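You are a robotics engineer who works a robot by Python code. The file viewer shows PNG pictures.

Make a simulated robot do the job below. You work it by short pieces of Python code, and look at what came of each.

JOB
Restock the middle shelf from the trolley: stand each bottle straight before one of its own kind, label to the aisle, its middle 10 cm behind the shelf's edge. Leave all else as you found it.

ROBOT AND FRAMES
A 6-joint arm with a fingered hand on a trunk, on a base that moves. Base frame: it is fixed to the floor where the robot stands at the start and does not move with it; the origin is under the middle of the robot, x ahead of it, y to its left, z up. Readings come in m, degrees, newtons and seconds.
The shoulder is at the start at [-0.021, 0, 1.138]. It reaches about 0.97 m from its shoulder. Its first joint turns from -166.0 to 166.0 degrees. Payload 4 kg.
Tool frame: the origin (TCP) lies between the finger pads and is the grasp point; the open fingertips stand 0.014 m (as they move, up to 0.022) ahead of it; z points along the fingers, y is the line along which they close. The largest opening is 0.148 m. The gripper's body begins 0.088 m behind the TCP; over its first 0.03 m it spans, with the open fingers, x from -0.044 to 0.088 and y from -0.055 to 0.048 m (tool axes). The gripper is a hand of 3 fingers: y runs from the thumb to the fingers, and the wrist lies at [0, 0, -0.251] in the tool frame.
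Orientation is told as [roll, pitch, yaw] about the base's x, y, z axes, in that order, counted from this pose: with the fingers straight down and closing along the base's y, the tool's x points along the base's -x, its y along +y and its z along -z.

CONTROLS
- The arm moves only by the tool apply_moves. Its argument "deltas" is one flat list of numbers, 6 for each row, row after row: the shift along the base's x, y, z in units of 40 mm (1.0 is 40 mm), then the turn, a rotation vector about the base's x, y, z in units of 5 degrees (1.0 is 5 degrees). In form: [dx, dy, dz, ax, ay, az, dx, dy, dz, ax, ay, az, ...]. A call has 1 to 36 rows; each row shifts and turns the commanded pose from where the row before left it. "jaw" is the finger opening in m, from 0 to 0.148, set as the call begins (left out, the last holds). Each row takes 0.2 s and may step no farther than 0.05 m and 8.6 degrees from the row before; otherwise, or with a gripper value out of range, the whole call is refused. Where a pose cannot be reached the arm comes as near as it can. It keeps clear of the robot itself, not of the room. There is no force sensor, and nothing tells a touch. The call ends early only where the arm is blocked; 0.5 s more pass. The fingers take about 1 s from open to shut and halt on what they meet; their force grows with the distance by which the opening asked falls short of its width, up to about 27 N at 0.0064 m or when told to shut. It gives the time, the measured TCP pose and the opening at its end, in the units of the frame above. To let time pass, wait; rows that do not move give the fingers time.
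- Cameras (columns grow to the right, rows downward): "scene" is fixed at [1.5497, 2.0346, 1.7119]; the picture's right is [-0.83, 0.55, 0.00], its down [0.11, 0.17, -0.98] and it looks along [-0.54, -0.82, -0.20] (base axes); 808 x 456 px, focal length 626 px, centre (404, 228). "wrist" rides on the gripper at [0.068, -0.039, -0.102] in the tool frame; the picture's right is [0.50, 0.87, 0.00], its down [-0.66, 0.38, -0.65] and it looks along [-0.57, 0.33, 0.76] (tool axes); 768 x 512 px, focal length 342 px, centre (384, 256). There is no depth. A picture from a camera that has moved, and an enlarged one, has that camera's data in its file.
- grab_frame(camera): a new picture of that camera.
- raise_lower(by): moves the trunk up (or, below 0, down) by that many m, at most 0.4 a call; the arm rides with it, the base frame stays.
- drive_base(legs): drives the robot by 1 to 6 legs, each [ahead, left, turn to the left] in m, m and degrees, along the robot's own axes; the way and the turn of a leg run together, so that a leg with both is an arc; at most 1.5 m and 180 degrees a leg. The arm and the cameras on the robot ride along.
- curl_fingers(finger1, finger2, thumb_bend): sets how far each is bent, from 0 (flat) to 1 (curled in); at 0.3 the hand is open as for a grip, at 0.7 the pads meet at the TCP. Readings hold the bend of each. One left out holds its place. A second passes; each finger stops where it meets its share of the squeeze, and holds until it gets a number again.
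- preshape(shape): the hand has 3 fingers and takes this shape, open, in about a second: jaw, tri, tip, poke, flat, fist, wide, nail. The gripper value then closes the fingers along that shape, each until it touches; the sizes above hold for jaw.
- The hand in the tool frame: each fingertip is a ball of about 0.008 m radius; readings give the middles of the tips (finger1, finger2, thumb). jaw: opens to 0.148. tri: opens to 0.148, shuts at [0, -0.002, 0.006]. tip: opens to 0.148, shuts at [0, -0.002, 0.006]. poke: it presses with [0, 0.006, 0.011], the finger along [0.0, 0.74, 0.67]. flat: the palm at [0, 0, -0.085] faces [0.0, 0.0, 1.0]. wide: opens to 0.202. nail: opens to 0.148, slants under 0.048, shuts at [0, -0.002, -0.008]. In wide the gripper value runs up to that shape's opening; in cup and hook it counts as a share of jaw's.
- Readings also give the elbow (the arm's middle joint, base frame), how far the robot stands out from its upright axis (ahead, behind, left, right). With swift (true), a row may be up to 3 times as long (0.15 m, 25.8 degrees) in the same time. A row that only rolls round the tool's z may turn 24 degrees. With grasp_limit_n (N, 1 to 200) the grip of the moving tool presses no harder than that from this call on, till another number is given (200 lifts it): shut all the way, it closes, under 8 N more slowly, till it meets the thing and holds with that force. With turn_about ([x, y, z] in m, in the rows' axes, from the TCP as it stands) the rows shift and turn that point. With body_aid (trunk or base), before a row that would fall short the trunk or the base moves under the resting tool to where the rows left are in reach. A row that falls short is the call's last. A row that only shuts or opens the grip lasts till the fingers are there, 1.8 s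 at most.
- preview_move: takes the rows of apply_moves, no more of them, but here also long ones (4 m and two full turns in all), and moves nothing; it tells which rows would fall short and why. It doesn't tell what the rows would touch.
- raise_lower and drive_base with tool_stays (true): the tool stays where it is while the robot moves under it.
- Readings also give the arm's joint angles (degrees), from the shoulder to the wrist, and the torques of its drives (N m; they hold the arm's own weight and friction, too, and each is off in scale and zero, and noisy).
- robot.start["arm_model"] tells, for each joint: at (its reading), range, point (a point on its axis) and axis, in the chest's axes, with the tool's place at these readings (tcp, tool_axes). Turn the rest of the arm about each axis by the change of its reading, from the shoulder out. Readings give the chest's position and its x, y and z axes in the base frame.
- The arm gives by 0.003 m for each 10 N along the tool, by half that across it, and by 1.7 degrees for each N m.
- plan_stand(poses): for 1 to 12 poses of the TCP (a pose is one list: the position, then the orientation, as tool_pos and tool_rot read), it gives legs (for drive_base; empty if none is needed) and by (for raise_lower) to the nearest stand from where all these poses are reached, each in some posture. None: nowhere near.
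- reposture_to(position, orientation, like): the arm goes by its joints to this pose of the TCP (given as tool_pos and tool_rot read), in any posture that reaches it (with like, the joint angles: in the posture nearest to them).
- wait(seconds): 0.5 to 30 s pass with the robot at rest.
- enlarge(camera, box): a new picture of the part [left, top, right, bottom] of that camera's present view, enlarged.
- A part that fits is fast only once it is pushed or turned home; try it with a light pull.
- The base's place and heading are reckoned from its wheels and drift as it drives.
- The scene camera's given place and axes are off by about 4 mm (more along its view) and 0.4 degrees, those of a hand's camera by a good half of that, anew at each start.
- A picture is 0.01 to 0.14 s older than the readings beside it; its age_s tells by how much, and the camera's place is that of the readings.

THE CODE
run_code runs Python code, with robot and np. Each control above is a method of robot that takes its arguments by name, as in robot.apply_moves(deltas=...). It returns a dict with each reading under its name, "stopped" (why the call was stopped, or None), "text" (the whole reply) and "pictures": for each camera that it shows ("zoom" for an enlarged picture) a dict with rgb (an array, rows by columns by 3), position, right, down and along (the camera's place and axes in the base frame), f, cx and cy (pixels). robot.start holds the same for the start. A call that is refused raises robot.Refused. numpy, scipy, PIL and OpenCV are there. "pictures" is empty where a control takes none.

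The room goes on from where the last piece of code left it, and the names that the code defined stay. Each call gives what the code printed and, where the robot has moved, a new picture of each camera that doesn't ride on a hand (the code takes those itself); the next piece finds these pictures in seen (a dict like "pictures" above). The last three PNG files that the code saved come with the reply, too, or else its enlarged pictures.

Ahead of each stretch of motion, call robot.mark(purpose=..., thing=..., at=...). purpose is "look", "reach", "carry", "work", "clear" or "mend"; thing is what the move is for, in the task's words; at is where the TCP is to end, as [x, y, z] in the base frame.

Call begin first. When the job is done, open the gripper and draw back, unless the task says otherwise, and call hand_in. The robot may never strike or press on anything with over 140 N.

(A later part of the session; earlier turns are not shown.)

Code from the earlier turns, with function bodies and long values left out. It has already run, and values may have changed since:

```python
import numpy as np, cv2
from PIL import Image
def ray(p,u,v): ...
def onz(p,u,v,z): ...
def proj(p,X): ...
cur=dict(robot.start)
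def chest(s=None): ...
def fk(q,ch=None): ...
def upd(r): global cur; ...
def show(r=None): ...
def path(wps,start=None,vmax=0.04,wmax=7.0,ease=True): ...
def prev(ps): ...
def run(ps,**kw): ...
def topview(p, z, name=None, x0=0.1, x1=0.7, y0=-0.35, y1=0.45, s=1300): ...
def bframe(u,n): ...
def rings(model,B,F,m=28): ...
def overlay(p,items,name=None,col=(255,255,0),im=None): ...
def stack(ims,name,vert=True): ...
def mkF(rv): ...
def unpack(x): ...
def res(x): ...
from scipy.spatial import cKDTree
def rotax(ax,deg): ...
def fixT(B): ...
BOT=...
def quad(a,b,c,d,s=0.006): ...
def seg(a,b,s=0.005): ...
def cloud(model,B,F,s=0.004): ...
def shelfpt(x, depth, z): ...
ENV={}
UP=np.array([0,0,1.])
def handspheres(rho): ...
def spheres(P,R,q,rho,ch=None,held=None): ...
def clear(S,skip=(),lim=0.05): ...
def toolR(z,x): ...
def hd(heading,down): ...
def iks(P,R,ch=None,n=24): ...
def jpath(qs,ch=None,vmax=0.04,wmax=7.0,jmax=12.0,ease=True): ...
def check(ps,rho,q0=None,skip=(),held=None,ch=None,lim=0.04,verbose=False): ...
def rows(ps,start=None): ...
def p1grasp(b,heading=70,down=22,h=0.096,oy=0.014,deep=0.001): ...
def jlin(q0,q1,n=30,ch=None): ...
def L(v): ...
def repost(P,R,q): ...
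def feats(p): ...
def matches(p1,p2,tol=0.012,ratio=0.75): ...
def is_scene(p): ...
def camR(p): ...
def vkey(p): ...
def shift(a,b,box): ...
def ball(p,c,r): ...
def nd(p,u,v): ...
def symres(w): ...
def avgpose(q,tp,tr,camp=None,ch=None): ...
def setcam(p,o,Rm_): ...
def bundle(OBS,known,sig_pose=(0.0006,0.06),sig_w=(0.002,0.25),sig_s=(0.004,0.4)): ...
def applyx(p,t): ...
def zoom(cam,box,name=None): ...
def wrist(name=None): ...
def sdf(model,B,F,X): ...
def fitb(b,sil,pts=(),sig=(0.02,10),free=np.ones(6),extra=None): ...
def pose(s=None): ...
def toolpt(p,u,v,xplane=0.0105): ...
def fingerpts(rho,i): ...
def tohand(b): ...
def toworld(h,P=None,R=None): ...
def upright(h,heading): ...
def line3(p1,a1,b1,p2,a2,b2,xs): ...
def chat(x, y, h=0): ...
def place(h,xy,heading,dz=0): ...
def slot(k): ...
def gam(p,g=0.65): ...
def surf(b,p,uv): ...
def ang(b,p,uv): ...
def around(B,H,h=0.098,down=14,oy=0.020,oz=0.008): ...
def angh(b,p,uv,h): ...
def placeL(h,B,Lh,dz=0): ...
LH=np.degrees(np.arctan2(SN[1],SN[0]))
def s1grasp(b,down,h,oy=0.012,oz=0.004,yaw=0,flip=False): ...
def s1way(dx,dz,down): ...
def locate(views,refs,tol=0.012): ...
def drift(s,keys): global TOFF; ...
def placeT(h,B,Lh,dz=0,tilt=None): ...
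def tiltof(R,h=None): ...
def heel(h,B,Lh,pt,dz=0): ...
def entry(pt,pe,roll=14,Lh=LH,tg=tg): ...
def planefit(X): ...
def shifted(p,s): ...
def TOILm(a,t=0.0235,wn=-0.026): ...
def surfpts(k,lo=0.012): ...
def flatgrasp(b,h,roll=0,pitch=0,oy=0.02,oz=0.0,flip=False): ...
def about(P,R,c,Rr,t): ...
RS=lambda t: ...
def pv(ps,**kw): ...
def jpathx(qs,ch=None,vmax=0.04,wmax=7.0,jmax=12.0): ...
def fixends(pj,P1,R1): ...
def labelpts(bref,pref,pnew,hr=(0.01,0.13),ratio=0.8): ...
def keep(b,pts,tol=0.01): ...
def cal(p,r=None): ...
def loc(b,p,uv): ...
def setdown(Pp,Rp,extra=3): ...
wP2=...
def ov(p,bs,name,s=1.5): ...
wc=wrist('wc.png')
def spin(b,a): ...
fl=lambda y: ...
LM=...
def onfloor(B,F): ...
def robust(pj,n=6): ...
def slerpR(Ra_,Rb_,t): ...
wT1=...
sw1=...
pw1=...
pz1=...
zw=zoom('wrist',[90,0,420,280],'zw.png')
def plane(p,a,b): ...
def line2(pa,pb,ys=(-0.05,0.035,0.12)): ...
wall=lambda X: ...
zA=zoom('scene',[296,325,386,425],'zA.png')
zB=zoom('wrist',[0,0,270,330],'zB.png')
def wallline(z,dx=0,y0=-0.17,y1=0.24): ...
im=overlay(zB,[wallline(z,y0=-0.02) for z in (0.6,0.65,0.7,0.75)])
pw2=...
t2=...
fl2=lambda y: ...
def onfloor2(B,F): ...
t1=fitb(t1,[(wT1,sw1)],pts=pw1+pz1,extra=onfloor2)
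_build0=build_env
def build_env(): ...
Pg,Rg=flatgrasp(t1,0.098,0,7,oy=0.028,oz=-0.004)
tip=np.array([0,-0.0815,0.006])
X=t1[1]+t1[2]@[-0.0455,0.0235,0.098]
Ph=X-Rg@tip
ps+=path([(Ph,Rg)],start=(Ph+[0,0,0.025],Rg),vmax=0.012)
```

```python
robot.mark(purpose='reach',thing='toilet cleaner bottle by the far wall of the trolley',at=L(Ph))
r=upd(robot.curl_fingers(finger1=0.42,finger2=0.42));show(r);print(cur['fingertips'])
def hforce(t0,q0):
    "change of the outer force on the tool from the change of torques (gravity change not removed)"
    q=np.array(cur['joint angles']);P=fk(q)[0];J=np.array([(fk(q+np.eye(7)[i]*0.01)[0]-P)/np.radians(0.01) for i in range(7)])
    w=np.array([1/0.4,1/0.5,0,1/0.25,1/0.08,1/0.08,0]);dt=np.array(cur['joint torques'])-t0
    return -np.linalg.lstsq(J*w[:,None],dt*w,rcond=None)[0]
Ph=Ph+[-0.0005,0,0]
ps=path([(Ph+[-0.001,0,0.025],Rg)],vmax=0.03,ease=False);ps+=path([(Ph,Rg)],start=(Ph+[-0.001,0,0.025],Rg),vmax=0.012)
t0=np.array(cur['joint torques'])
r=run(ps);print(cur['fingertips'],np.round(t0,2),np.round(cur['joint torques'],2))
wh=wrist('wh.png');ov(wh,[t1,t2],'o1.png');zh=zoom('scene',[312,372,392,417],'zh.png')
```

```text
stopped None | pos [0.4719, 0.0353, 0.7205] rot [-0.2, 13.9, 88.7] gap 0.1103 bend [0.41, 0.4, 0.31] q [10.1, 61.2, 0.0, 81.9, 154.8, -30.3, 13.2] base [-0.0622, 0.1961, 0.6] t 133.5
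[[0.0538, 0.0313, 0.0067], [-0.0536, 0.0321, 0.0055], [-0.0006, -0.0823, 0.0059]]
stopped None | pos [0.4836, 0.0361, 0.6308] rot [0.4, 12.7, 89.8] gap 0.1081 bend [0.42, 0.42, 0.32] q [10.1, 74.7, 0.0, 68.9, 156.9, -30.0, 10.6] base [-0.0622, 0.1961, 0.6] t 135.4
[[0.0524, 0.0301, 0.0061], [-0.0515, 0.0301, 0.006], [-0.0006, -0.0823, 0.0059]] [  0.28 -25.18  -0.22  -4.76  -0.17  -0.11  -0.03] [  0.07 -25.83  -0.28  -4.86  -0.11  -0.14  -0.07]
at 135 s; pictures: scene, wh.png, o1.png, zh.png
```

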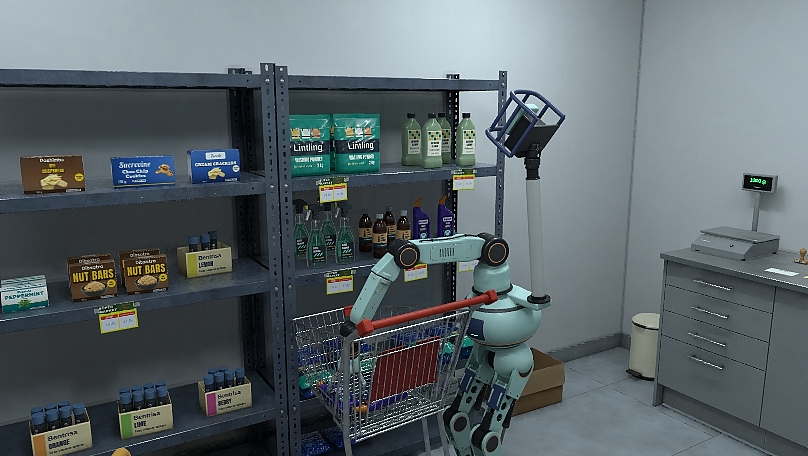

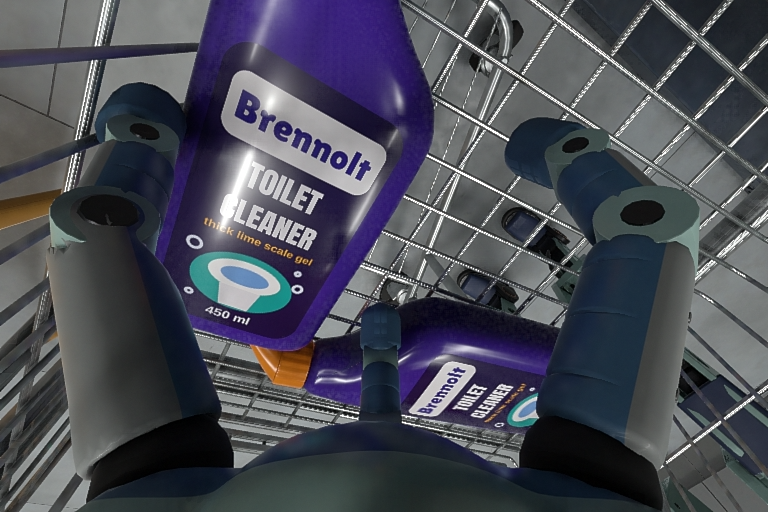

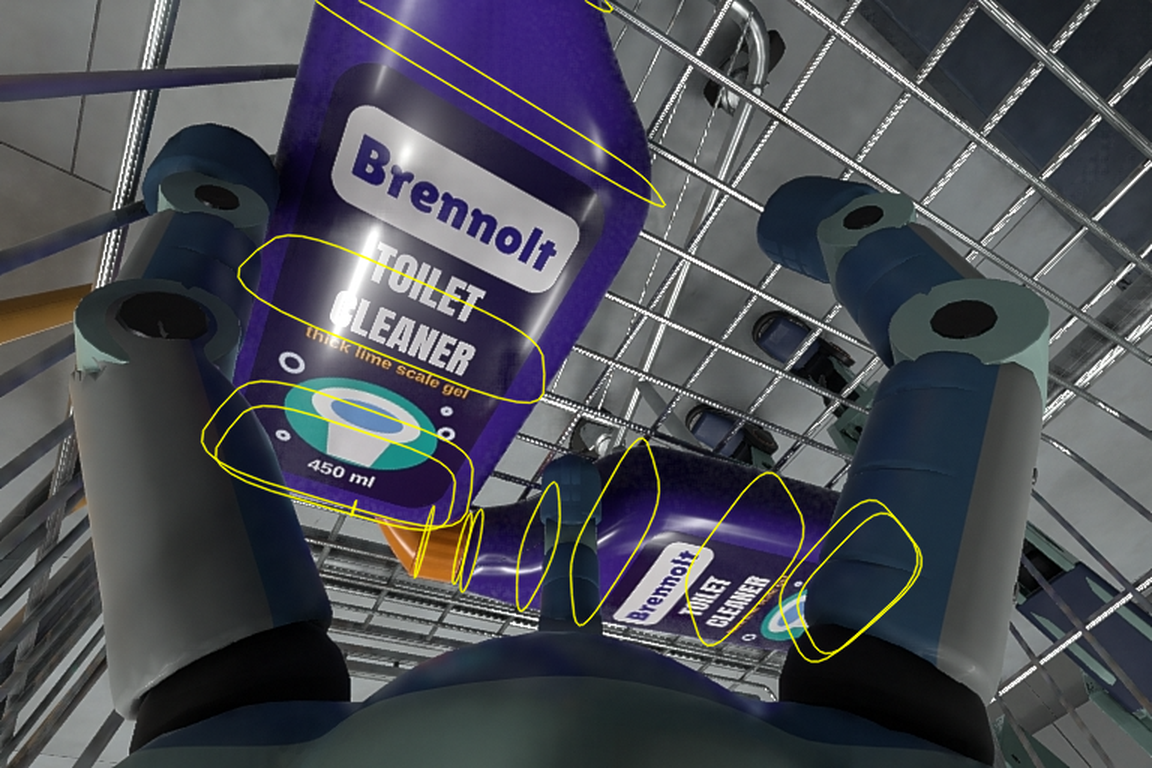

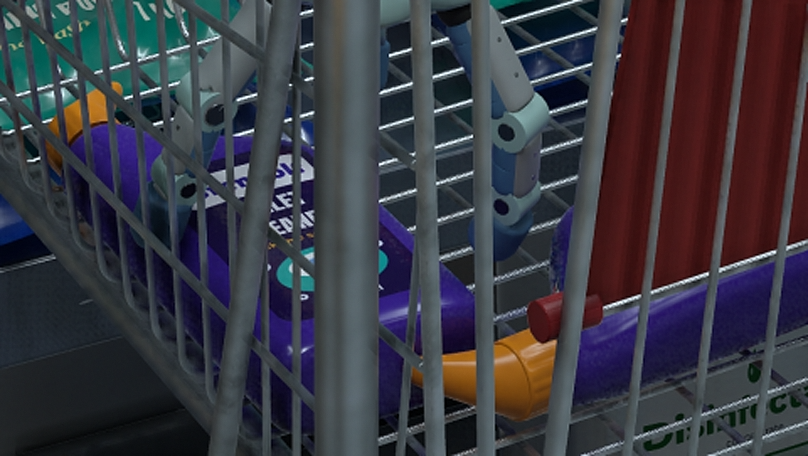

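```python
mm=matches(wT1,wh,tol=0.0008)
X=np.array([m[1] for m in mm]);l=(X-t1[1])@t1[2];s=(np.abs(l[:,0])<0.035)&(l[:,2]>0.01)&(l[:,2]<0.14)&(np.abs(l[:,1]-0.023)<0.012)
print(s.sum(),'label n',np.median(l[s,1]).round(4),l[s,1].std().round(4));A=np.c_[np.ones(s.sum()),l[s,0],l[s,2]-0.08];print(np.linalg.lstsq(A,l[s,1],rcond=None)[0])
zh2=zoom('wrist',[0,0,300,200],'zh2.png')
for p,uvs in ((wT1,[(232,65),(215,130),(200,180),(335,205),(360,155)]),(wh,[(210,5),(198,45),(186,100),(172,185),(157,250),(415,175),(380,235),(345,290),(320,330)])):
    for uv in uvs:
        o,d=ray(p,*uv);Y=o+d*np.linspace(0.05,0.35,601)[:,None];v=sdf(*t1,Y);i=v.argmin();print(uv,round(v[i],4),((Y[i]-t1[1])@t1[2]).round(3))
X=line2(plane(zw,(287,0),(234,172)),plane(wh,(108,0),(72,190)));print(X,wall(X))
X=line2(plane(zw,(148,0),(14,490)),plane(wh,(108,0),(72,190)));print(X,wall(X))
```

```text
13 label n 0.0198 0.0023
[ 0.0147  0.1751 -0.0948]
(232, 65) -0.0023 [-0.041  0.011  0.113]
(215, 130) -0.0027 [-0.041  0.011  0.074]
(200, 180) -0.002 [-0.041  0.011  0.039]
(335, 205) -0.0001 [0.043 0.01  0.061]
(360, 155) -0.0002 [0.043 0.01  0.1  ]
(210, 5) -0.003 [-0.04   0.012  0.133]
(198, 45) -0.0023 [-0.041  0.012  0.121]
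(186, 100) -0.0025 [-0.04   0.012  0.103]
(172, 185) -0.0044 [-0.039  0.011  0.069]
(157, 250) -0.0047 [-0.038  0.011  0.036]
(415, 175) -0.0013 [0.042 0.013 0.118]
(380, 235) -0.0001 [0.043 0.013 0.088]
(345, 290) 0.0001 [0.043 0.013 0.053]
(320, 330) 0.0005 [0.043 0.013 0.023]
[[ 0.5687 -0.05    0.6423]
 [ 0.5777  0.035   0.6283]
 [ 0.5866  0.12    0.6142]] [0.0008 0.006  0.0112]
[[ 1.0488 -0.05   -0.3623]
 [ 1.152   0.035  -0.5735]
 [ 1.2551  0.12   -0.7847]] [0.6185 0.7449 0.8714]
at 135 s; pictures: zh2.png
```

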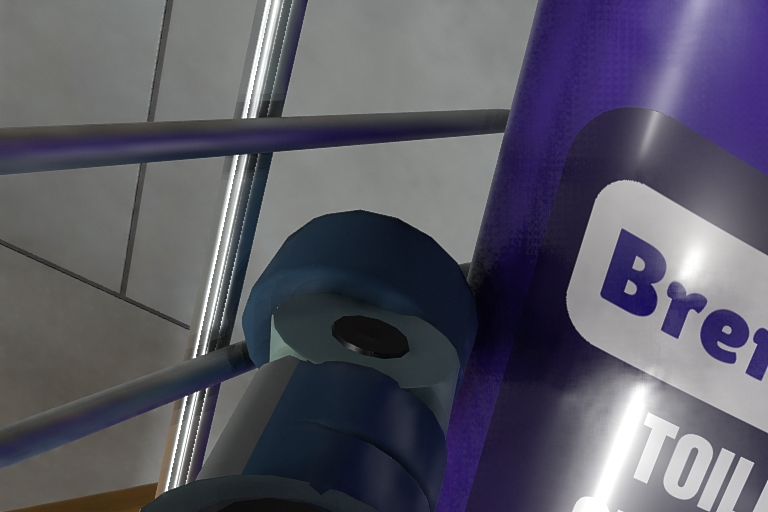

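```python
Pa,Ra=pose()
ps=path([(Pa+[-0.004,0,-0.005],Rg),(Pa+[-0.012,-0.002,-0.0065],Rg),(Pa+[-0.023,-0.004,-0.007],Rg)],vmax=0.006)
check(ps,[0.06,0.06,0.082],lim=0.02)
robot.mark(purpose='work',thing='toilet cleaner bottle by the far wall of the trolley',at=L(ps[-1][0]))
t0=np.array(cur['joint torques'])
r=run(ps);print(cur['fingertips'],np.round(cur['joint torques'],2),hforce(t0,None))
wi=wrist('wi.png');zi=zoom('scene',[312,372,392,417],'zi.png')
```

```text
6 rows; end q [ 10.8  73.6   0.   74.1 153.8 -26.1  13.1] max joint step 1.3 ik err 0.0 [('th-T1', (-0.008, 1)), ('th-far', (-0.0, 0)), ('f2-T2', (0.0, 5)), ('f2-T1', (0.015, 0))]
stopped None | pos [0.4611, 0.0315, 0.624] rot [0.0, 12.3, 90.3] gap 0.1132 bend [0.42, 0.42, 0.31] q [10.9, 73.2, 0.0, 74.7, 154.0, -25.3, 12.8] base [-0.0622, 0.1961, 0.6] t 137.0
[[0.0524, 0.0301, 0.0061], [-0.0515, 0.0301, 0.006], [0.0005, -0.0882, 0.002]] [  1.15 -22.06  -0.21  -1.34   0.05  -1.2   -0.13] [4.6959 0.262  3.4398]
at 137 s; pictures: scene, wi.png, zi.png
```

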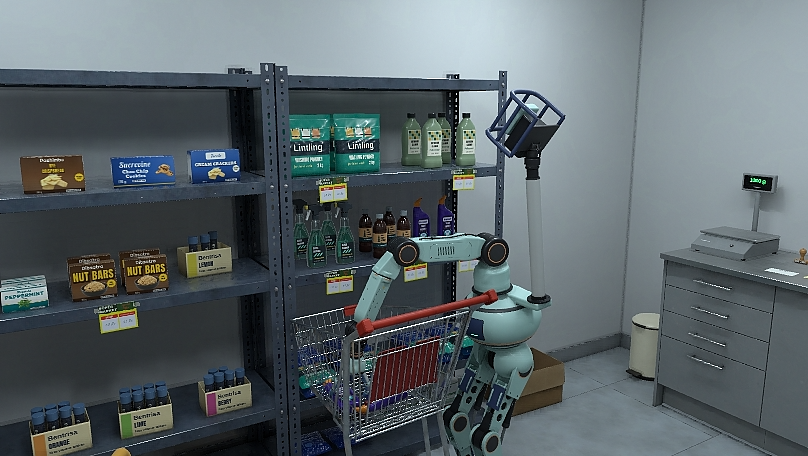

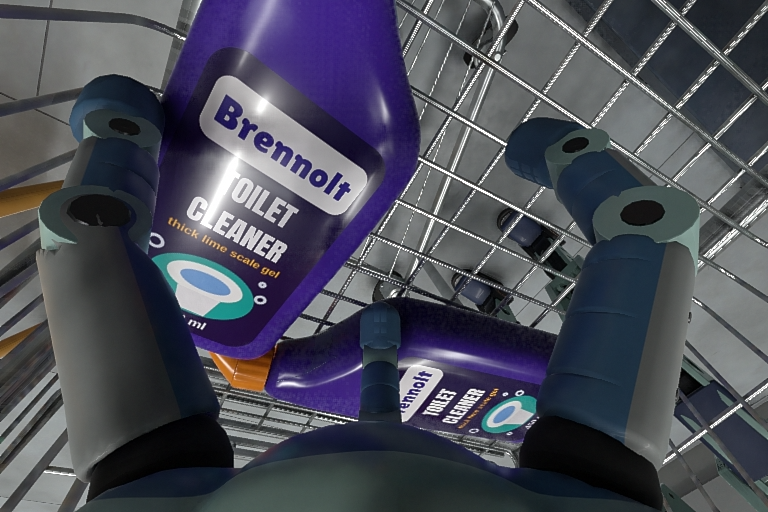

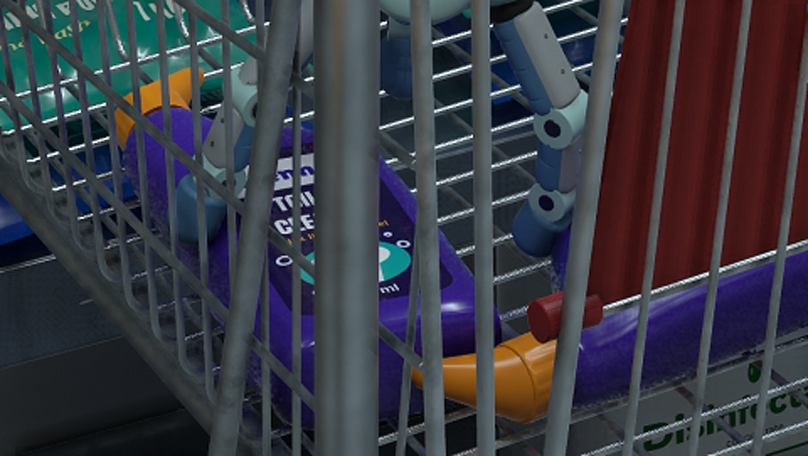

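```python
TO=np.array(t1[0],float).copy();TO[:4,2]-=0.0014;TO[4,2]-=0.001
TOIL2=[tuple(x) for x in TO]
LMh={k:loc([TOIL2,t1[1]+t1[2][:,0]*0.0012,t1[2]],wh,uv) for k,uv in dict(TL=(236,66),BL=(218,129),TR=(391,150),BR=(364,200),ell=(240,283),ml=(228,316)).items()};print(LMh)
pwi=[(LMh['TL'],wi,(222,70)),(LMh['BL'],wi,(196,131)),(LMh['TR'],wi,(372,174)),(LMh['BR'],wi,(338,220)),(LMh['ell'],wi,(202,286))]
t1n=fitb([TOIL2,t1[1]+[-0.015,0,0],t1[2]],[(wi,[(199,5),(182,45),(165,90),(400,205),(365,245),(320,292),(285,335),(250,358),(215,353),(417,130)]),(zi,[(500,325),(470,275),(430,225),(385,165)])],pts=pwi,extra=onfloor2)
ov(wi,[t1n,t2],'o1.png');ov(zi,[t1n,t2],'o2.png')
BOT['T1']=t1n;build_env()
for h in (0.02,0.06,0.1,0.135):
    X=t1n[1]+t1n[2]@[-0.0424,0,h];print(h,X.round(3),'gap to far wall',round(ENV['far'][0].query(X)[0]-ENV['far'][1],4))
print(tohand(t1n)[1:])
```

```text
{'TL': array([-0.028 ,  0.0219,  0.1234]), 'BL': array([-0.0278,  0.0222,  0.103 ]), 'TR': array([0.0247, 0.0227, 0.1241]), 'BR': array([0.0253, 0.0227, 0.1031]), 'ell': array([-0.0033,  0.0234,  0.0447]), 'ml': array([-0.0024,  0.0232,  0.0232])}
res [ 0.   0.6  0.8  1.7  1.3 -0.7 -0.4 -1.1  0.1 -1.7  1.2  1.   0.5  0.7 -0.6  0.2 -0.1 -0.2  0.1 -0.  -0.3  0.1  0.1  0.3 -0.4 -0.2  0.1 -0.4 -0.3 -0.6  0.7
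  0.3  1.7] 
B [0.5124 0.1322 0.5889] u [-0.1149 -0.9876  0.1075] n [0.0336 0.1043 0.994 ]
0.02 [0.552 0.107 0.59 ] gap to far wall 0.0226
0.06 [0.548 0.068 0.594] gap to far wall 0.0246
0.1 [0.543 0.028 0.599] gap to far wall 0.0268
0.135 [ 0.539 -0.006  0.602] gap to far wall 0.0286
[array([-0.1049, -0.0519,  0.0134]), array([[-0.1146,  0.1102,  0.9873],
       [ 0.9923, -0.0343,  0.119 ],
       [-0.0469, -0.9933,  0.1055]])]
at 137 s; pictures: o1.png, o2.png
```

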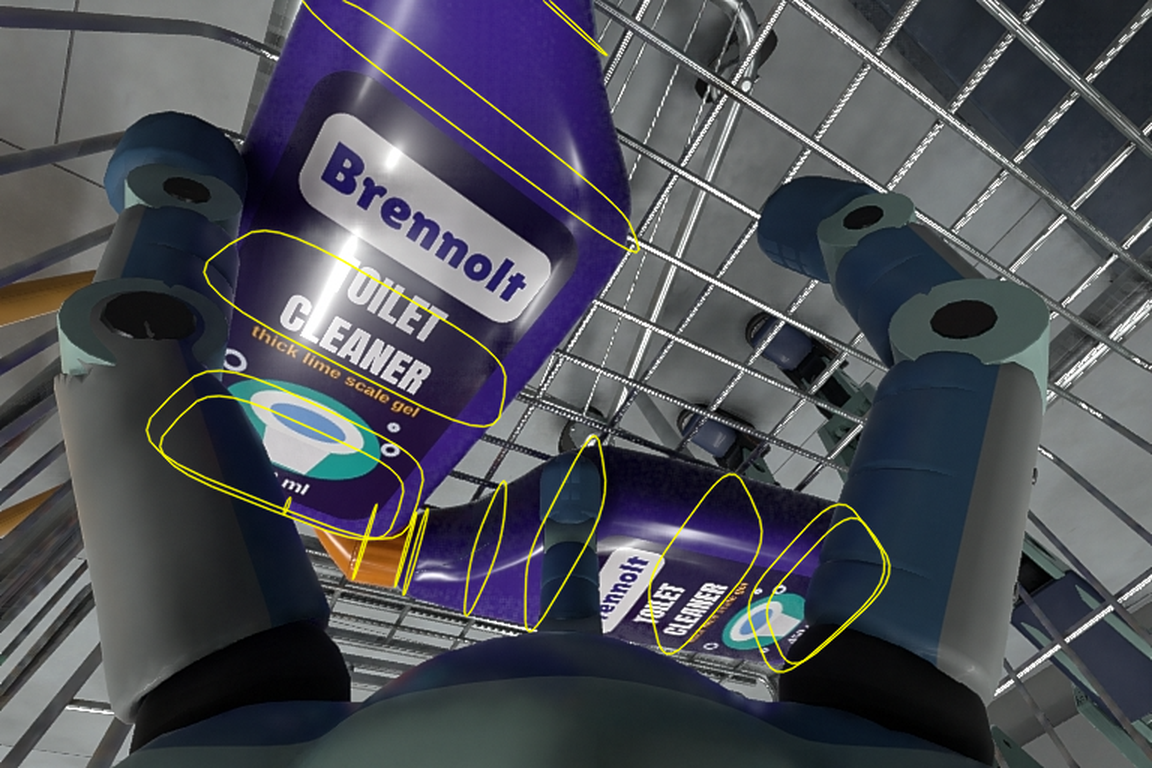

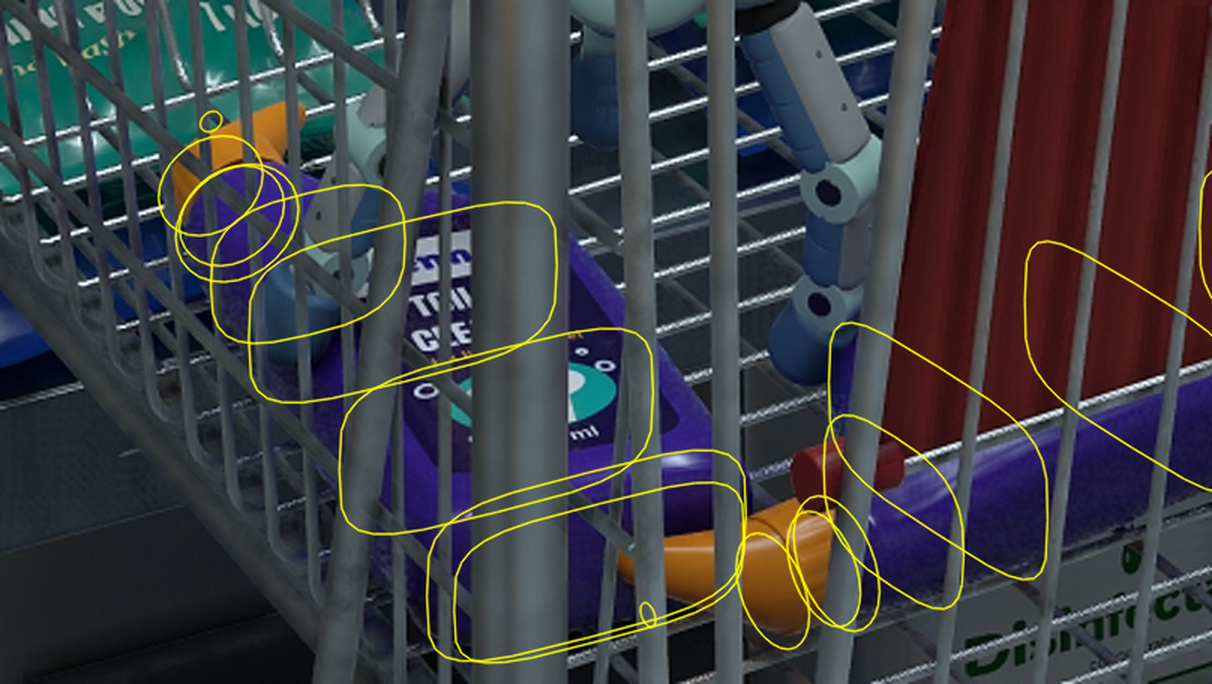

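```python
uu=t1n[2][:,2].copy();nn=np.array([0.01,0.09,1.0]);uu-=nn*(uu@nn)/(nn@nn);uu/=np.linalg.norm(uu)
cc=t1n[1]+t1n[2][:,2]*0.1;cc[2]=0.5985
t1f=[TOIL2,cc-uu*0.1,bframe(uu,nn/np.linalg.norm(nn))];BOT['T1']=t1f;build_env()
Pg,Rg=flatgrasp(t1f,0.096,0,7,oy=0.0265,oz=-0.002);print(Pg,pose()[0])
Pa,Ra=pose()
ps=path([(np.r_[Pg[0]-0.001,Pg[1]+0.0005,Pa[2]-0.003],slerpR(Ra,Rg,0.7)),(Pg,Rg)],vmax=0.008,wmax=3)
check(ps,[0.06,0.06,0.082],lim=0.02,verbose=True);print(pv(ps))
```

```text
[0.4751 0.0409 0.6001] [0.4609 0.0323 0.6243]
0 [0.465 0.035 0.624] [ 11.  74.   0.  73. 155. -26.  13.] 0.0 [('th-T1', -0.002), ('f2-T2', 0.004), ('th-far', 0.016)]
1 [0.471 0.039 0.623] [ 10.  75.   0.  71. 156. -28.  14.] 0.0 [('th-T1', 0.003), ('f2-T2', 0.007), ('th-far', 0.009)]
2 [0.475 0.041 0.619] [ 10.  76.   0.  69. 157. -29.  15.] 0.0 [('th-T1', 0.005), ('th-far', 0.006), ('f2-T1', 0.007)]
3 [0.475 0.041 0.611] [ 10.  77.   0.  68. 157. -30.  16.] 0.0 [('th-T1', 0.001), ('th-far', 0.004), ('f2-T1', 0.005)]
4 [0.475 0.041 0.603] [ 10.  78.   0.  66. 158. -30.  16.] 0.0 [('th-T1', -0.001), ('th-far', 0.003), ('f2-T1', 0.004)]
5 [0.475 0.041 0.6  ] [ 10.  79.   0.  66. 158. -30.  16.] 0.0 [('th-T1', -0.002), ('th-far', 0.003), ('f2-T1', 0.003)]
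6 rows; end q [  9.9  78.7   0.   65.6 157.8 -30.2  16.5] max joint step 2.2 ik err 0.0 [('th-T1', (-0.002, 0)), ('th-far', (0.003, 4)), ('f2-T1', (0.003, 5)), ('f2-T2', (0.004, 0)), ('f2-floor', (0.004, 5)), ('f1-T1', (0.009, 5)), ('th-floor', (0.01, 5)), ('f1-floor', (0.017, 5))]
every row is in reach
at 137 s; pictures: scene
```

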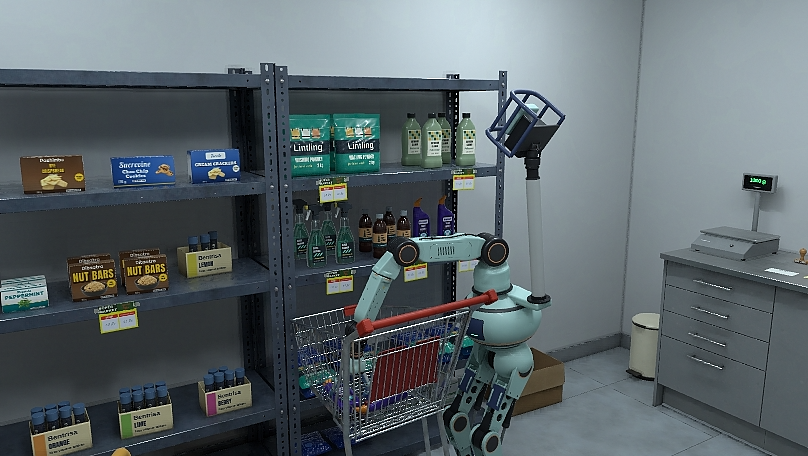

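```python
Pg,Rg=flatgrasp(t1f,0.096,0,7,oy=0.026,oz=-0.003)
ps=path([(np.r_[Pg[0]-0.001,Pg[1]+0.0005,Pa[2]-0.003],slerpR(Ra,Rg,0.7)),(Pg,Rg)],vmax=0.008,wmax=3)
robot.mark(purpose='reach',thing='toilet cleaner bottle by the far wall of the trolley',at=L(Pg))
r=run(ps);print(cur['fingertips'],np.round(cur['joint torques'],2))
wj=wrist('wj.png');ov(wj,[t1f,t2],'o1.png')
```

```text
stopped None | pos [0.4743, 0.0407, 0.6004] rot [0.0, 12.1, 83.4] gap 0.1096 bend [0.42, 0.42, 0.32] q [9.9, 78.7, 0.0, 65.6, 157.8, -30.2, 16.4] base [-0.0622, 0.1961, 0.6] t 138.7
[[0.0524, 0.0301, 0.0061], [-0.051, 0.0294, 0.0061], [0.0002, -0.0842, 0.0049]] [  0.23 -23.24  -0.24  -2.37  -0.07  -0.71  -0.05]
at 139 s; pictures: scene, wj.png, o1.png
```

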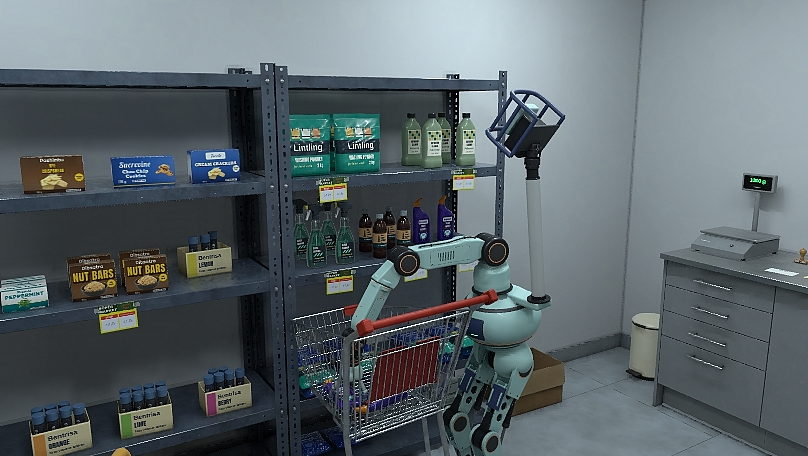

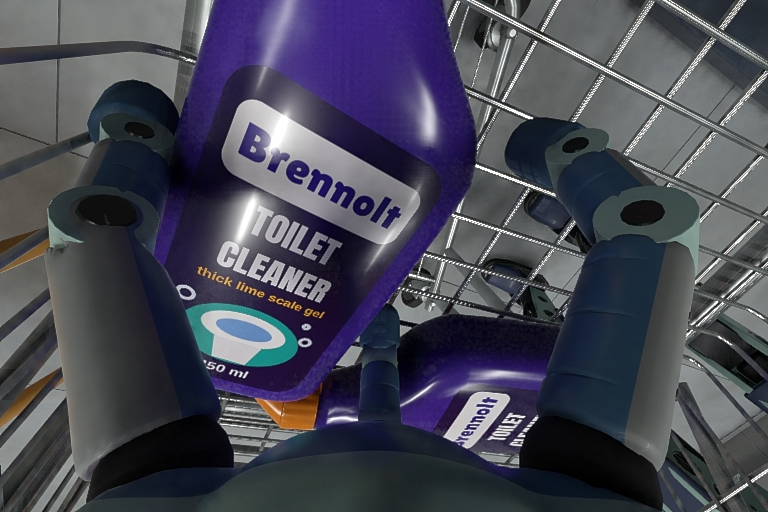

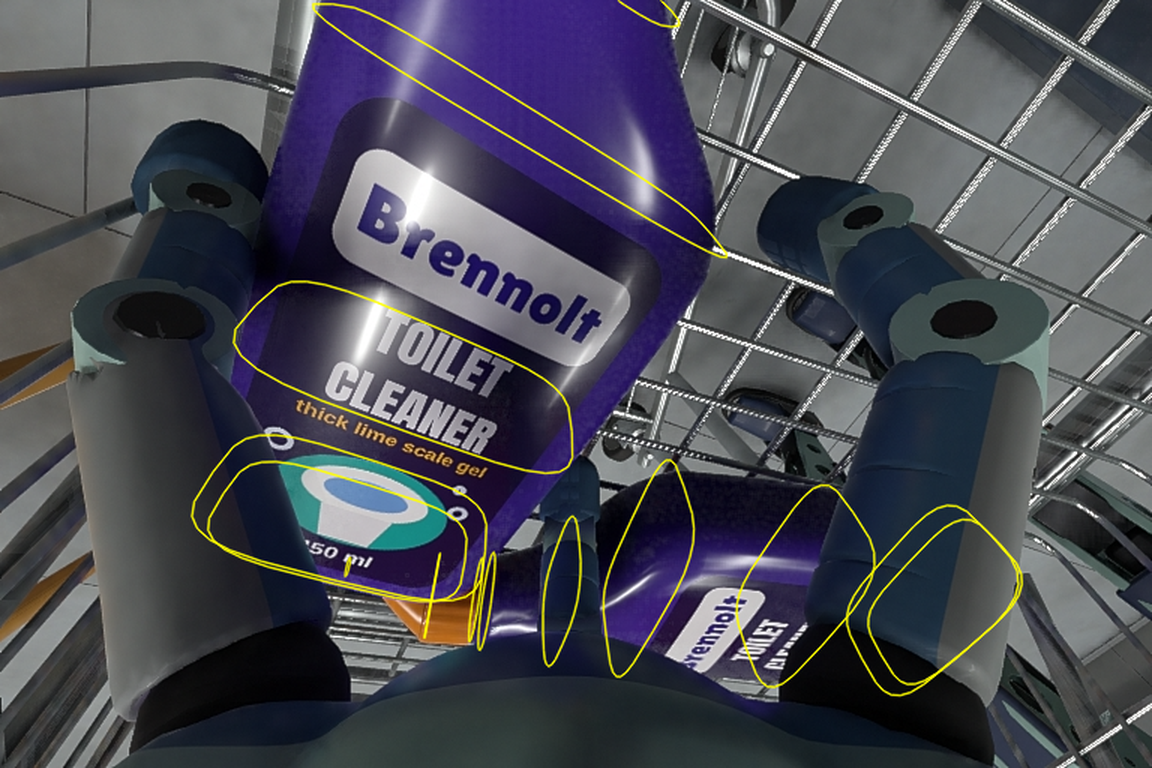

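```python
r=upd(robot.apply_moves(deltas=[0]*6,jaw=0.0));show(r);print(cur['fingertips'],np.round(cur['joint torques'],2))
wk=wrist('wk.png');zk=zoom('scene',[312,372,392,417],'zk.png')
```

```text
stopped None | pos [0.4735, 0.0408, 0.5991] rot [0.3, 12.3, 83.5] gap 0.0903 bend [0.5, 0.51, 0.39] q [9.8, 78.8, 0.0, 65.6, 157.7, -30.5, 16.4] base [-0.0622, 0.1961, 0.6] t 140.8
[[0.0355, 0.0277, 0.0059], [-0.0359, 0.0251, 0.0059], [-0.0001, -0.0712, 0.0053]] [ -0.21 -26.15  -0.22  -4.74  -0.12  -0.07   0.03]
at 141 s; pictures: scene, wk.png, zk.png
```

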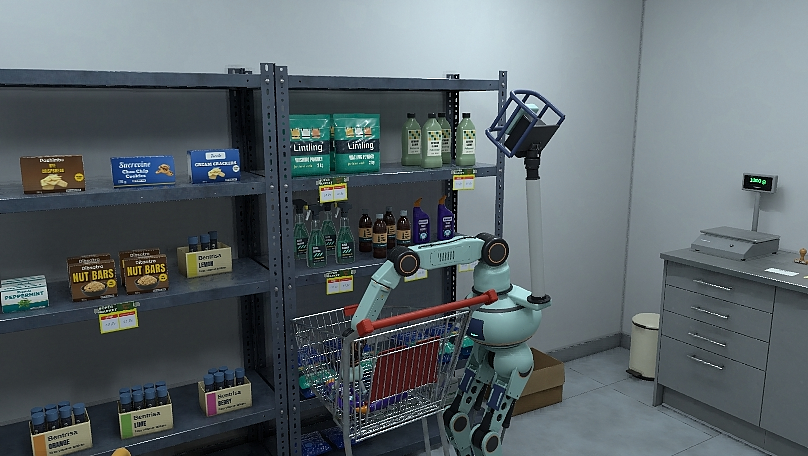

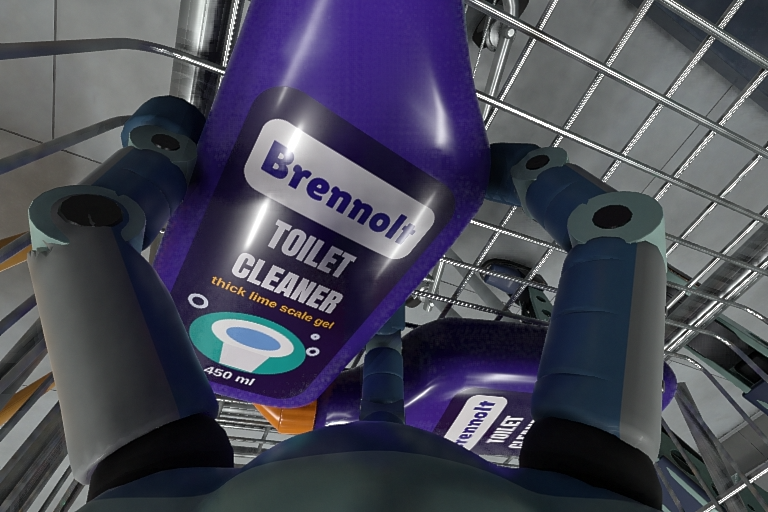

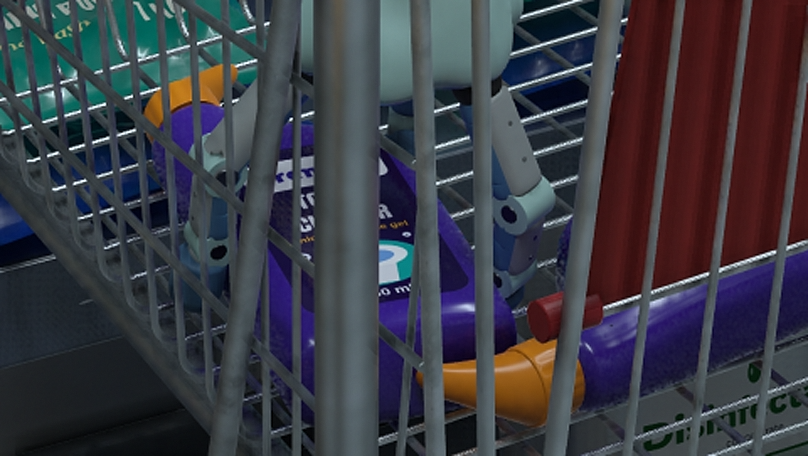

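```python
def lmpts(p,**kw): return [(LMh[k],p,uv) for k,uv in kw.items()]
t1h=fitb([TOIL2,t1f[1]+[-0.005,0,0],t1f[2]],[(wk,[(249,5),(228,60),(207,120),(160,255),(463,10),(475,80),(487,160),(450,245),(400,305),(340,375),(300,406),(250,403)])],
   pts=lmpts(wk,TL=(266,113),BL=(240,177),TR=(440,218),BR=(403,265),ell=(247,343),ml=(229,376)),sig=(0.01,6))
HB=tohand(t1h);print(HB[1],HB[2]);held=cloud(*HB);ov(wk,[t1h],'o1.png')
BOT.pop('T1');build_env()
sc=cal(robot.grab_frame(camera='scene')['pictures']['scene'])
print('box corners',[onz(sc,*uv,0).round(2) for uv in [(563,397),(520,415)]] , cur['stands out'])
def uprightR(HB,lh): return bframe(UP,hd(lh,0))@HB[2].T
Rc=uprightR(HB,105);W=np.array([-0.083+0.36*np.cos(np.radians(22)),0.196-0.36*np.sin(np.radians(22)),1.10]);Pc=W+0.251*Rc[:,2];print(Pc,Rc)
Pa,Ra=pose()
wps=[(Pa+[-0.002,-0.006,0.02],Ra),(Pa+[-0.012,-0.015,0.10],slerpR(Ra,Rc,0.03)),(np.array([0.43,-0.035,0.86]),slerpR(Ra,Rc,0.27)),(np.array([0.375,-0.12,1.02]),slerpR(Ra,Rc,0.65)),(Pc,Rc)]
ps=path(wps,vmax=0.035,wmax=6)
qc=check(ps,[0.044,0.044,0.071],held=held,verbose=True,lim=0.05);print(pv(ps))
```

```text
res [-0.2  0.1  0.1  0.2 -3.1 -0.2  0.  -0.3  0.3  0.7 -1.5 -0.  -0.3 -0.1 -0.1 -1.6  0.2 -0.2  1.1  1.5 -0.   0.3  1.4  0.6  0.1 -0.1 -0.1  0.5 -0.2 -0.3] 
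B [0.5108 0.1354 0.5885] u [-0.1635 -0.9825  0.0894] n [0.0166 0.0879 0.996 ]
[-0.0979 -0.0266 -0.0107] [[-0.0505  0.1248  0.9909]
 [ 0.9987 -0.0004  0.051 ]
 [-0.0068 -0.9922  0.1246]]
box corners [array([-1.15, -0.31,  0.  ]), array([-0.78, -0.29,  0.  ])] [0.625, 0.269, 0.313, 0.26]
[ 0.3169 -0.179   1.1313] [[ 0.0165 -0.9646  0.2634]
 [ 0.1336 -0.2589 -0.9566]
 [ 0.9909  0.051   0.1246]]
0 [0.471 0.035 0.619] [ 10.  76.   0.  69. 158. -30.  16.] 0.0 [('held-T2', 0.012), ('held-floor', 0.018), ('th-far', 0.019)]
1 [0.468 0.031 0.652] [ 11.  71.   0.  74. 155. -30.  18.] 0.0 [('th-far', 0.027), ('held-T2', 0.028), ('held-far', 0.036)]
2 [0.463 0.028 0.686] [ 11.  66.   0.  79. 153. -30.  19.] 0.0 [('th-far', 0.036), ('held-far', 0.045)]
3 [0.458 0.022 0.72 ] [ 10.  61.   0.  84. 147. -31.  24.] 0.0 [('th-far', 0.045)]
4 [0.453 0.012 0.752] [ 10.  57.   0.  88. 140. -32.  30.] 0.0 []
5 [ 0.447 -0.     0.784] [  9.  53.   0.  92. 133. -34.  35.] 0.0 []
6 [ 0.441 -0.014  0.814] [  9.  49.   0.  95. 127. -36.  39.] 0.0 []
7 [ 0.434 -0.028  0.845] [ 10.  45.   0.  98. 122. -38.  42.] 0.0 []
8 [ 0.426 -0.042  0.875] [  9.  42.   0. 102. 115. -41.  47.] 0.0 []
9 [ 0.417 -0.057  0.905] [  9.  39.   0. 105. 108. -44.  51.] 0.0 []
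10 [ 0.408 -0.072  0.934] [  9.  37.   0. 108. 101. -47.  55.] 0.0 []
11 [ 0.398 -0.088  0.963] [ 10.  34.   0. 112.  95. -51.  59.] 0.0 []
12 [ 0.387 -0.104  0.99 ] [ 11.  32.   0. 115.  89. -55.  62.] 0.0 []
13 [ 0.377 -0.118  1.016] [ 12.  30.   0. 118.  83. -59.  65.] 0.0 []
14 [ 0.366 -0.13   1.04 ] [ 13.  29.   0. 121.  77. -64.  68.] 0.0 []
15 [ 0.356 -0.142  1.062] [ 14.  28.   0. 124.  72. -68.  70.] 0.0 []
16 [ 0.345 -0.154  1.084] [ 16.  28.   0. 126.  66. -73.  73.] 0.0 []
17 [ 0.333 -0.165  1.105] [ 18.  27.   0. 129.  61. -79.  75.] 0.0 []
18 [ 0.322 -0.175  1.124] [ 21.  28.   0. 131.  55. -84.  77.] 0.0 []
19 [ 0.317 -0.179  1.131] [ 22.  28.   0. 132.  53. -87.  77.] 0.0 []
20 rows; end q [ 21.8  27.8   0.  131.7  53.1 -86.6  77.2] max joint step 7.4 ik err 0.0 [('held-T2', (0.012, 0)), ('held-floor', (0.018, 0)), ('th-far', (0.019, 0)), ('f2-T2', (0.022, 0)), ('f2-floor', (0.024, 0)), ('th-floor', (0.027, 0)), ('held-far', (0.028, 0)), ('f1-floor', (0.034, 0))]
every row is in reach
at 141 s; pictures: scene, o1.png
```

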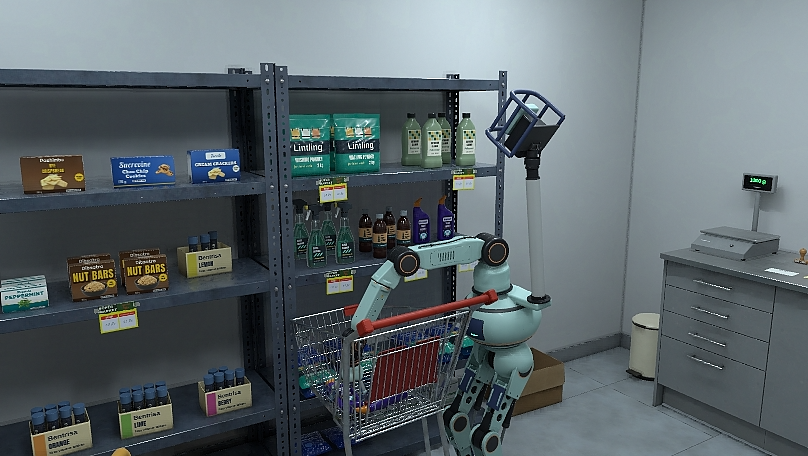

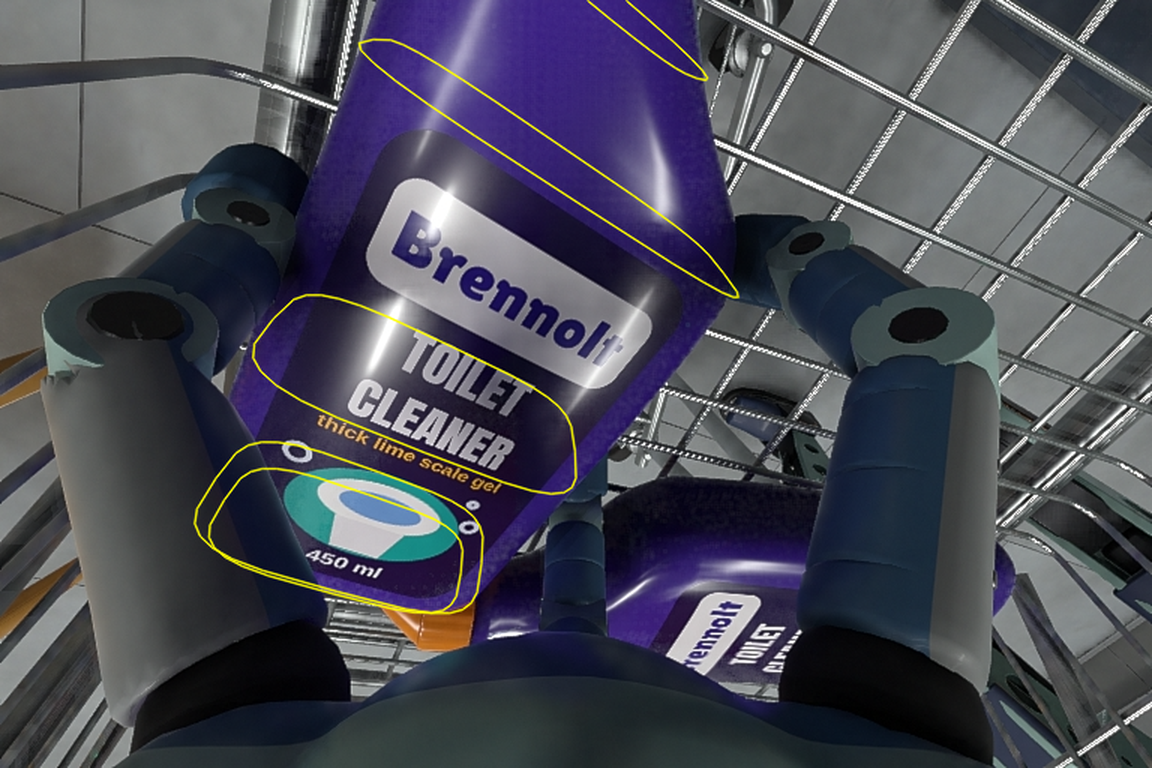

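```python
Bs=slot('t2');Pp,Rp=placeT(HB,Bs,LH,0.008)
robot.mark(purpose='carry',thing='toilet cleaner bottle',at=L(Pp))
r=run(ps);print(cur['fingertips'])
wl_=wrist('wl.png')
def scz(X,name,w=68):
    c=proj(cal(robot.grab_frame(camera='scene')['pictures']['scene']),np.array([X]))[0]
    return zoom('scene',[int(c[0]-w),int(c[1]-w*0.564),int(c[0]+w),int(c[1]+w*0.564)],name)
b0=toworld(HB);zl=scz(b0[1]+b0[2][:,2]*0.11,'zl.png');ov(zl,[b0],'o2.png')
```

```text
stopped None | pos [0.3162, -0.18, 1.1322] rot [157.7, 82.3, -96.9] gap 0.0821 bend [0.53, 0.54, 0.41] q [21.8, 27.6, 0.0, 131.8, 53.1, -86.5, 77.2] base [-0.0622, 0.1961, 0.6] t 145.3
[[0.0311, 0.0261, 0.0058], [-0.0302, 0.0233, 0.0054], [-0.0007, -0.0708, 0.0045]]
at 145 s; pictures: scene, wl.png, zl.png, o2.png
```

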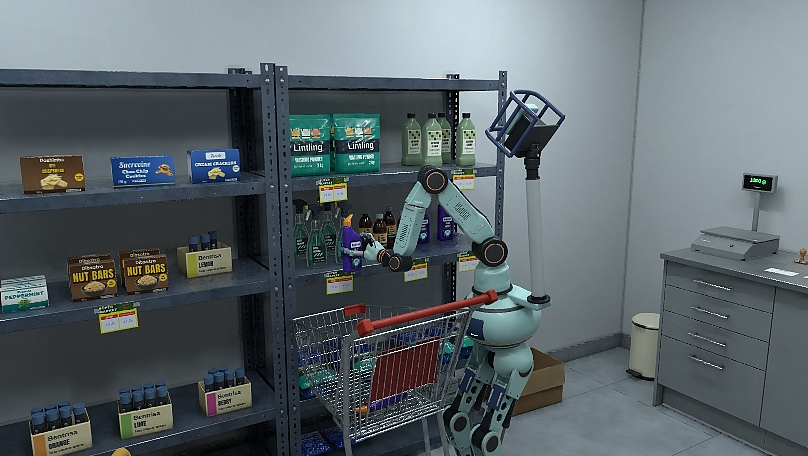

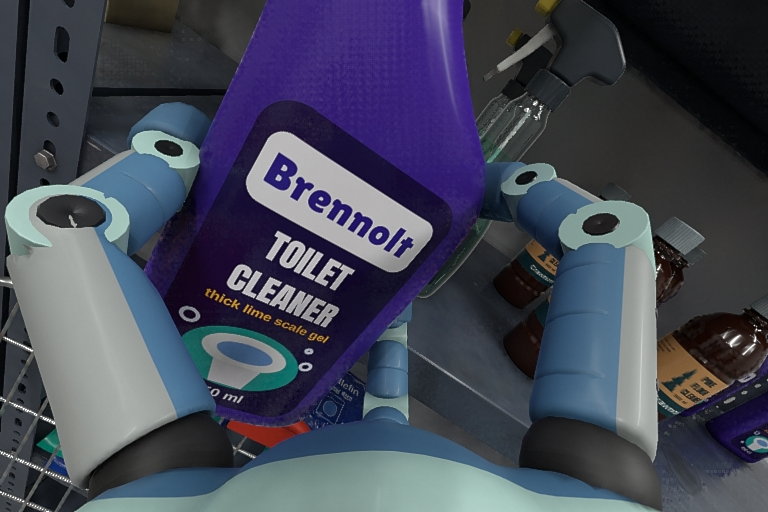

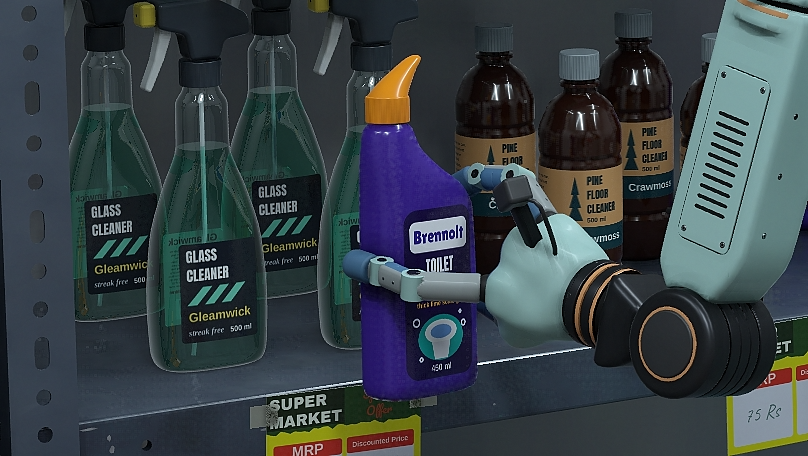

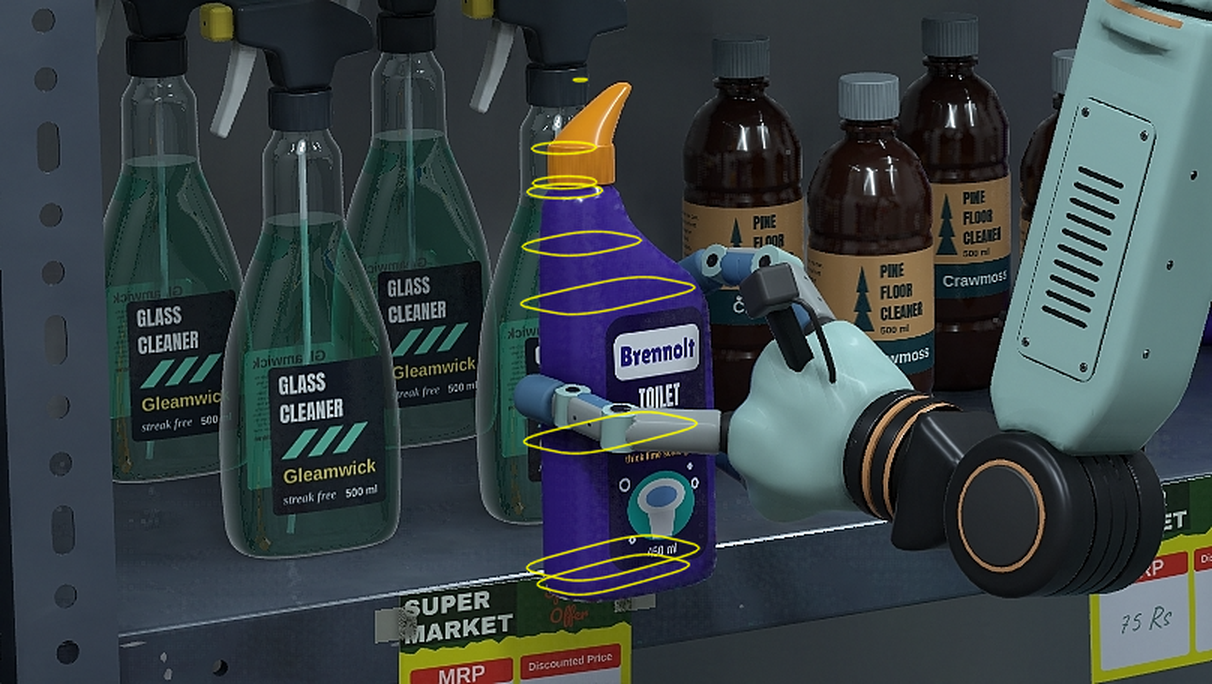

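```python
def rshift(p,s): return shifted(p,-np.array(p['right'])*s)
swl=[(266,5),(240,65),(213,120),(150,262),(463,10),(472,90),(484,165),(450,255),(400,315),(340,385),(300,422),(250,422)]
pwl=lmpts(wl_,TL=(272,125),BL=(241,188),TR=(437,229),BR=(398,278),ell=(240,358))
szl=[(361,170),(361,230),(362,330),(364,385),(476,320),(477,380),(366,105),(410,108),(400,399)]
ta=fitb(b0,[(wl_,swl)],pts=pwl,sig=(0.01,6))
for s in (0.003,0.005):
    z2=rshift(zl,s)
    tb=fitb(b0,[(wl_,swl),(z2,szl)],pts=pwl+lmpts(z2,ell=(440,334),ml=(442,367)),sig=(0.01,6))
ov(z2,[tb],'o2.png');ov(wl_,[tb],'o1.png')
print(tohand(ta)[1:],tohand(tb)[1:])
```

```text
res [-0.4 -0.3  0.5  1.5 -3.4 -0.4  0.5 -0.5  0.4  1.3 -0.7 -0.4 -0.4 -0.1 -0.1 -1.3 -0.4 -0.   0.4  0.2 -0.8  0.3  0.3 -0.6  0.5  0.3 -0.2] 
B [ 0.3373 -0.1679  1.0284] u [-0.019  -0.0575  0.9982] n [-0.2485  0.9673  0.051 ]
res [-0.8 -0.8 -0.1  0.6 -5.  -2.1 -0.7 -1.2 -0.1  1.  -0.9 -2.  -1.3 -1.7 -0.5 -0.9  0.6  3.4 -0.4  1.3 -1.4 -0.8 -0.4  0.5 -2.3 -1.   0.3  0.3 -0.2  0.5  0.1
 -0.2  0.4 -1.  -0.4  0.3 -0.4  0.2 -0.1  1.3 -0.6 -0.5] 
B [ 0.3377 -0.1654  1.029 ] u [-0.026  -0.0593  0.9979] n [-0.2923  0.9551  0.0491]
res [-0.4 -0.4  0.3  1.  -4.2 -1.1  0.1 -0.8  0.4  1.5 -0.3 -0.8 -0.6 -1.   0.1 -0.3 -0.9  1.7  0.2  0.7 -1.4 -0.5 -0.2  0.2 -1.6 -0.6  0.1  0.2  0.  -0.3  0.1
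  0.1 -0.3  0.   0.3 -0.2 -0.6  0.2  0.3  1.1 -0.6 -0.1] 
B [ 0.3379 -0.1672  1.0286] u [-0.0262 -0.0571  0.998 ] n [-0.2643  0.9632  0.0482]
[array([-0.1008, -0.0284, -0.0183]), array([[-0.0811,  0.1749,  0.9812],
       [ 0.9964, -0.0104,  0.0842],
       [-0.025 , -0.9845,  0.1734]])] [array([-0.1006, -0.0292, -0.0188]), array([[-0.0906,  0.1713,  0.981 ],
       [ 0.9958,  0.0058,  0.091 ],
       [-0.0099, -0.9852,  0.1711]])]
at 145 s; pictures: o2.png, o1.png
```

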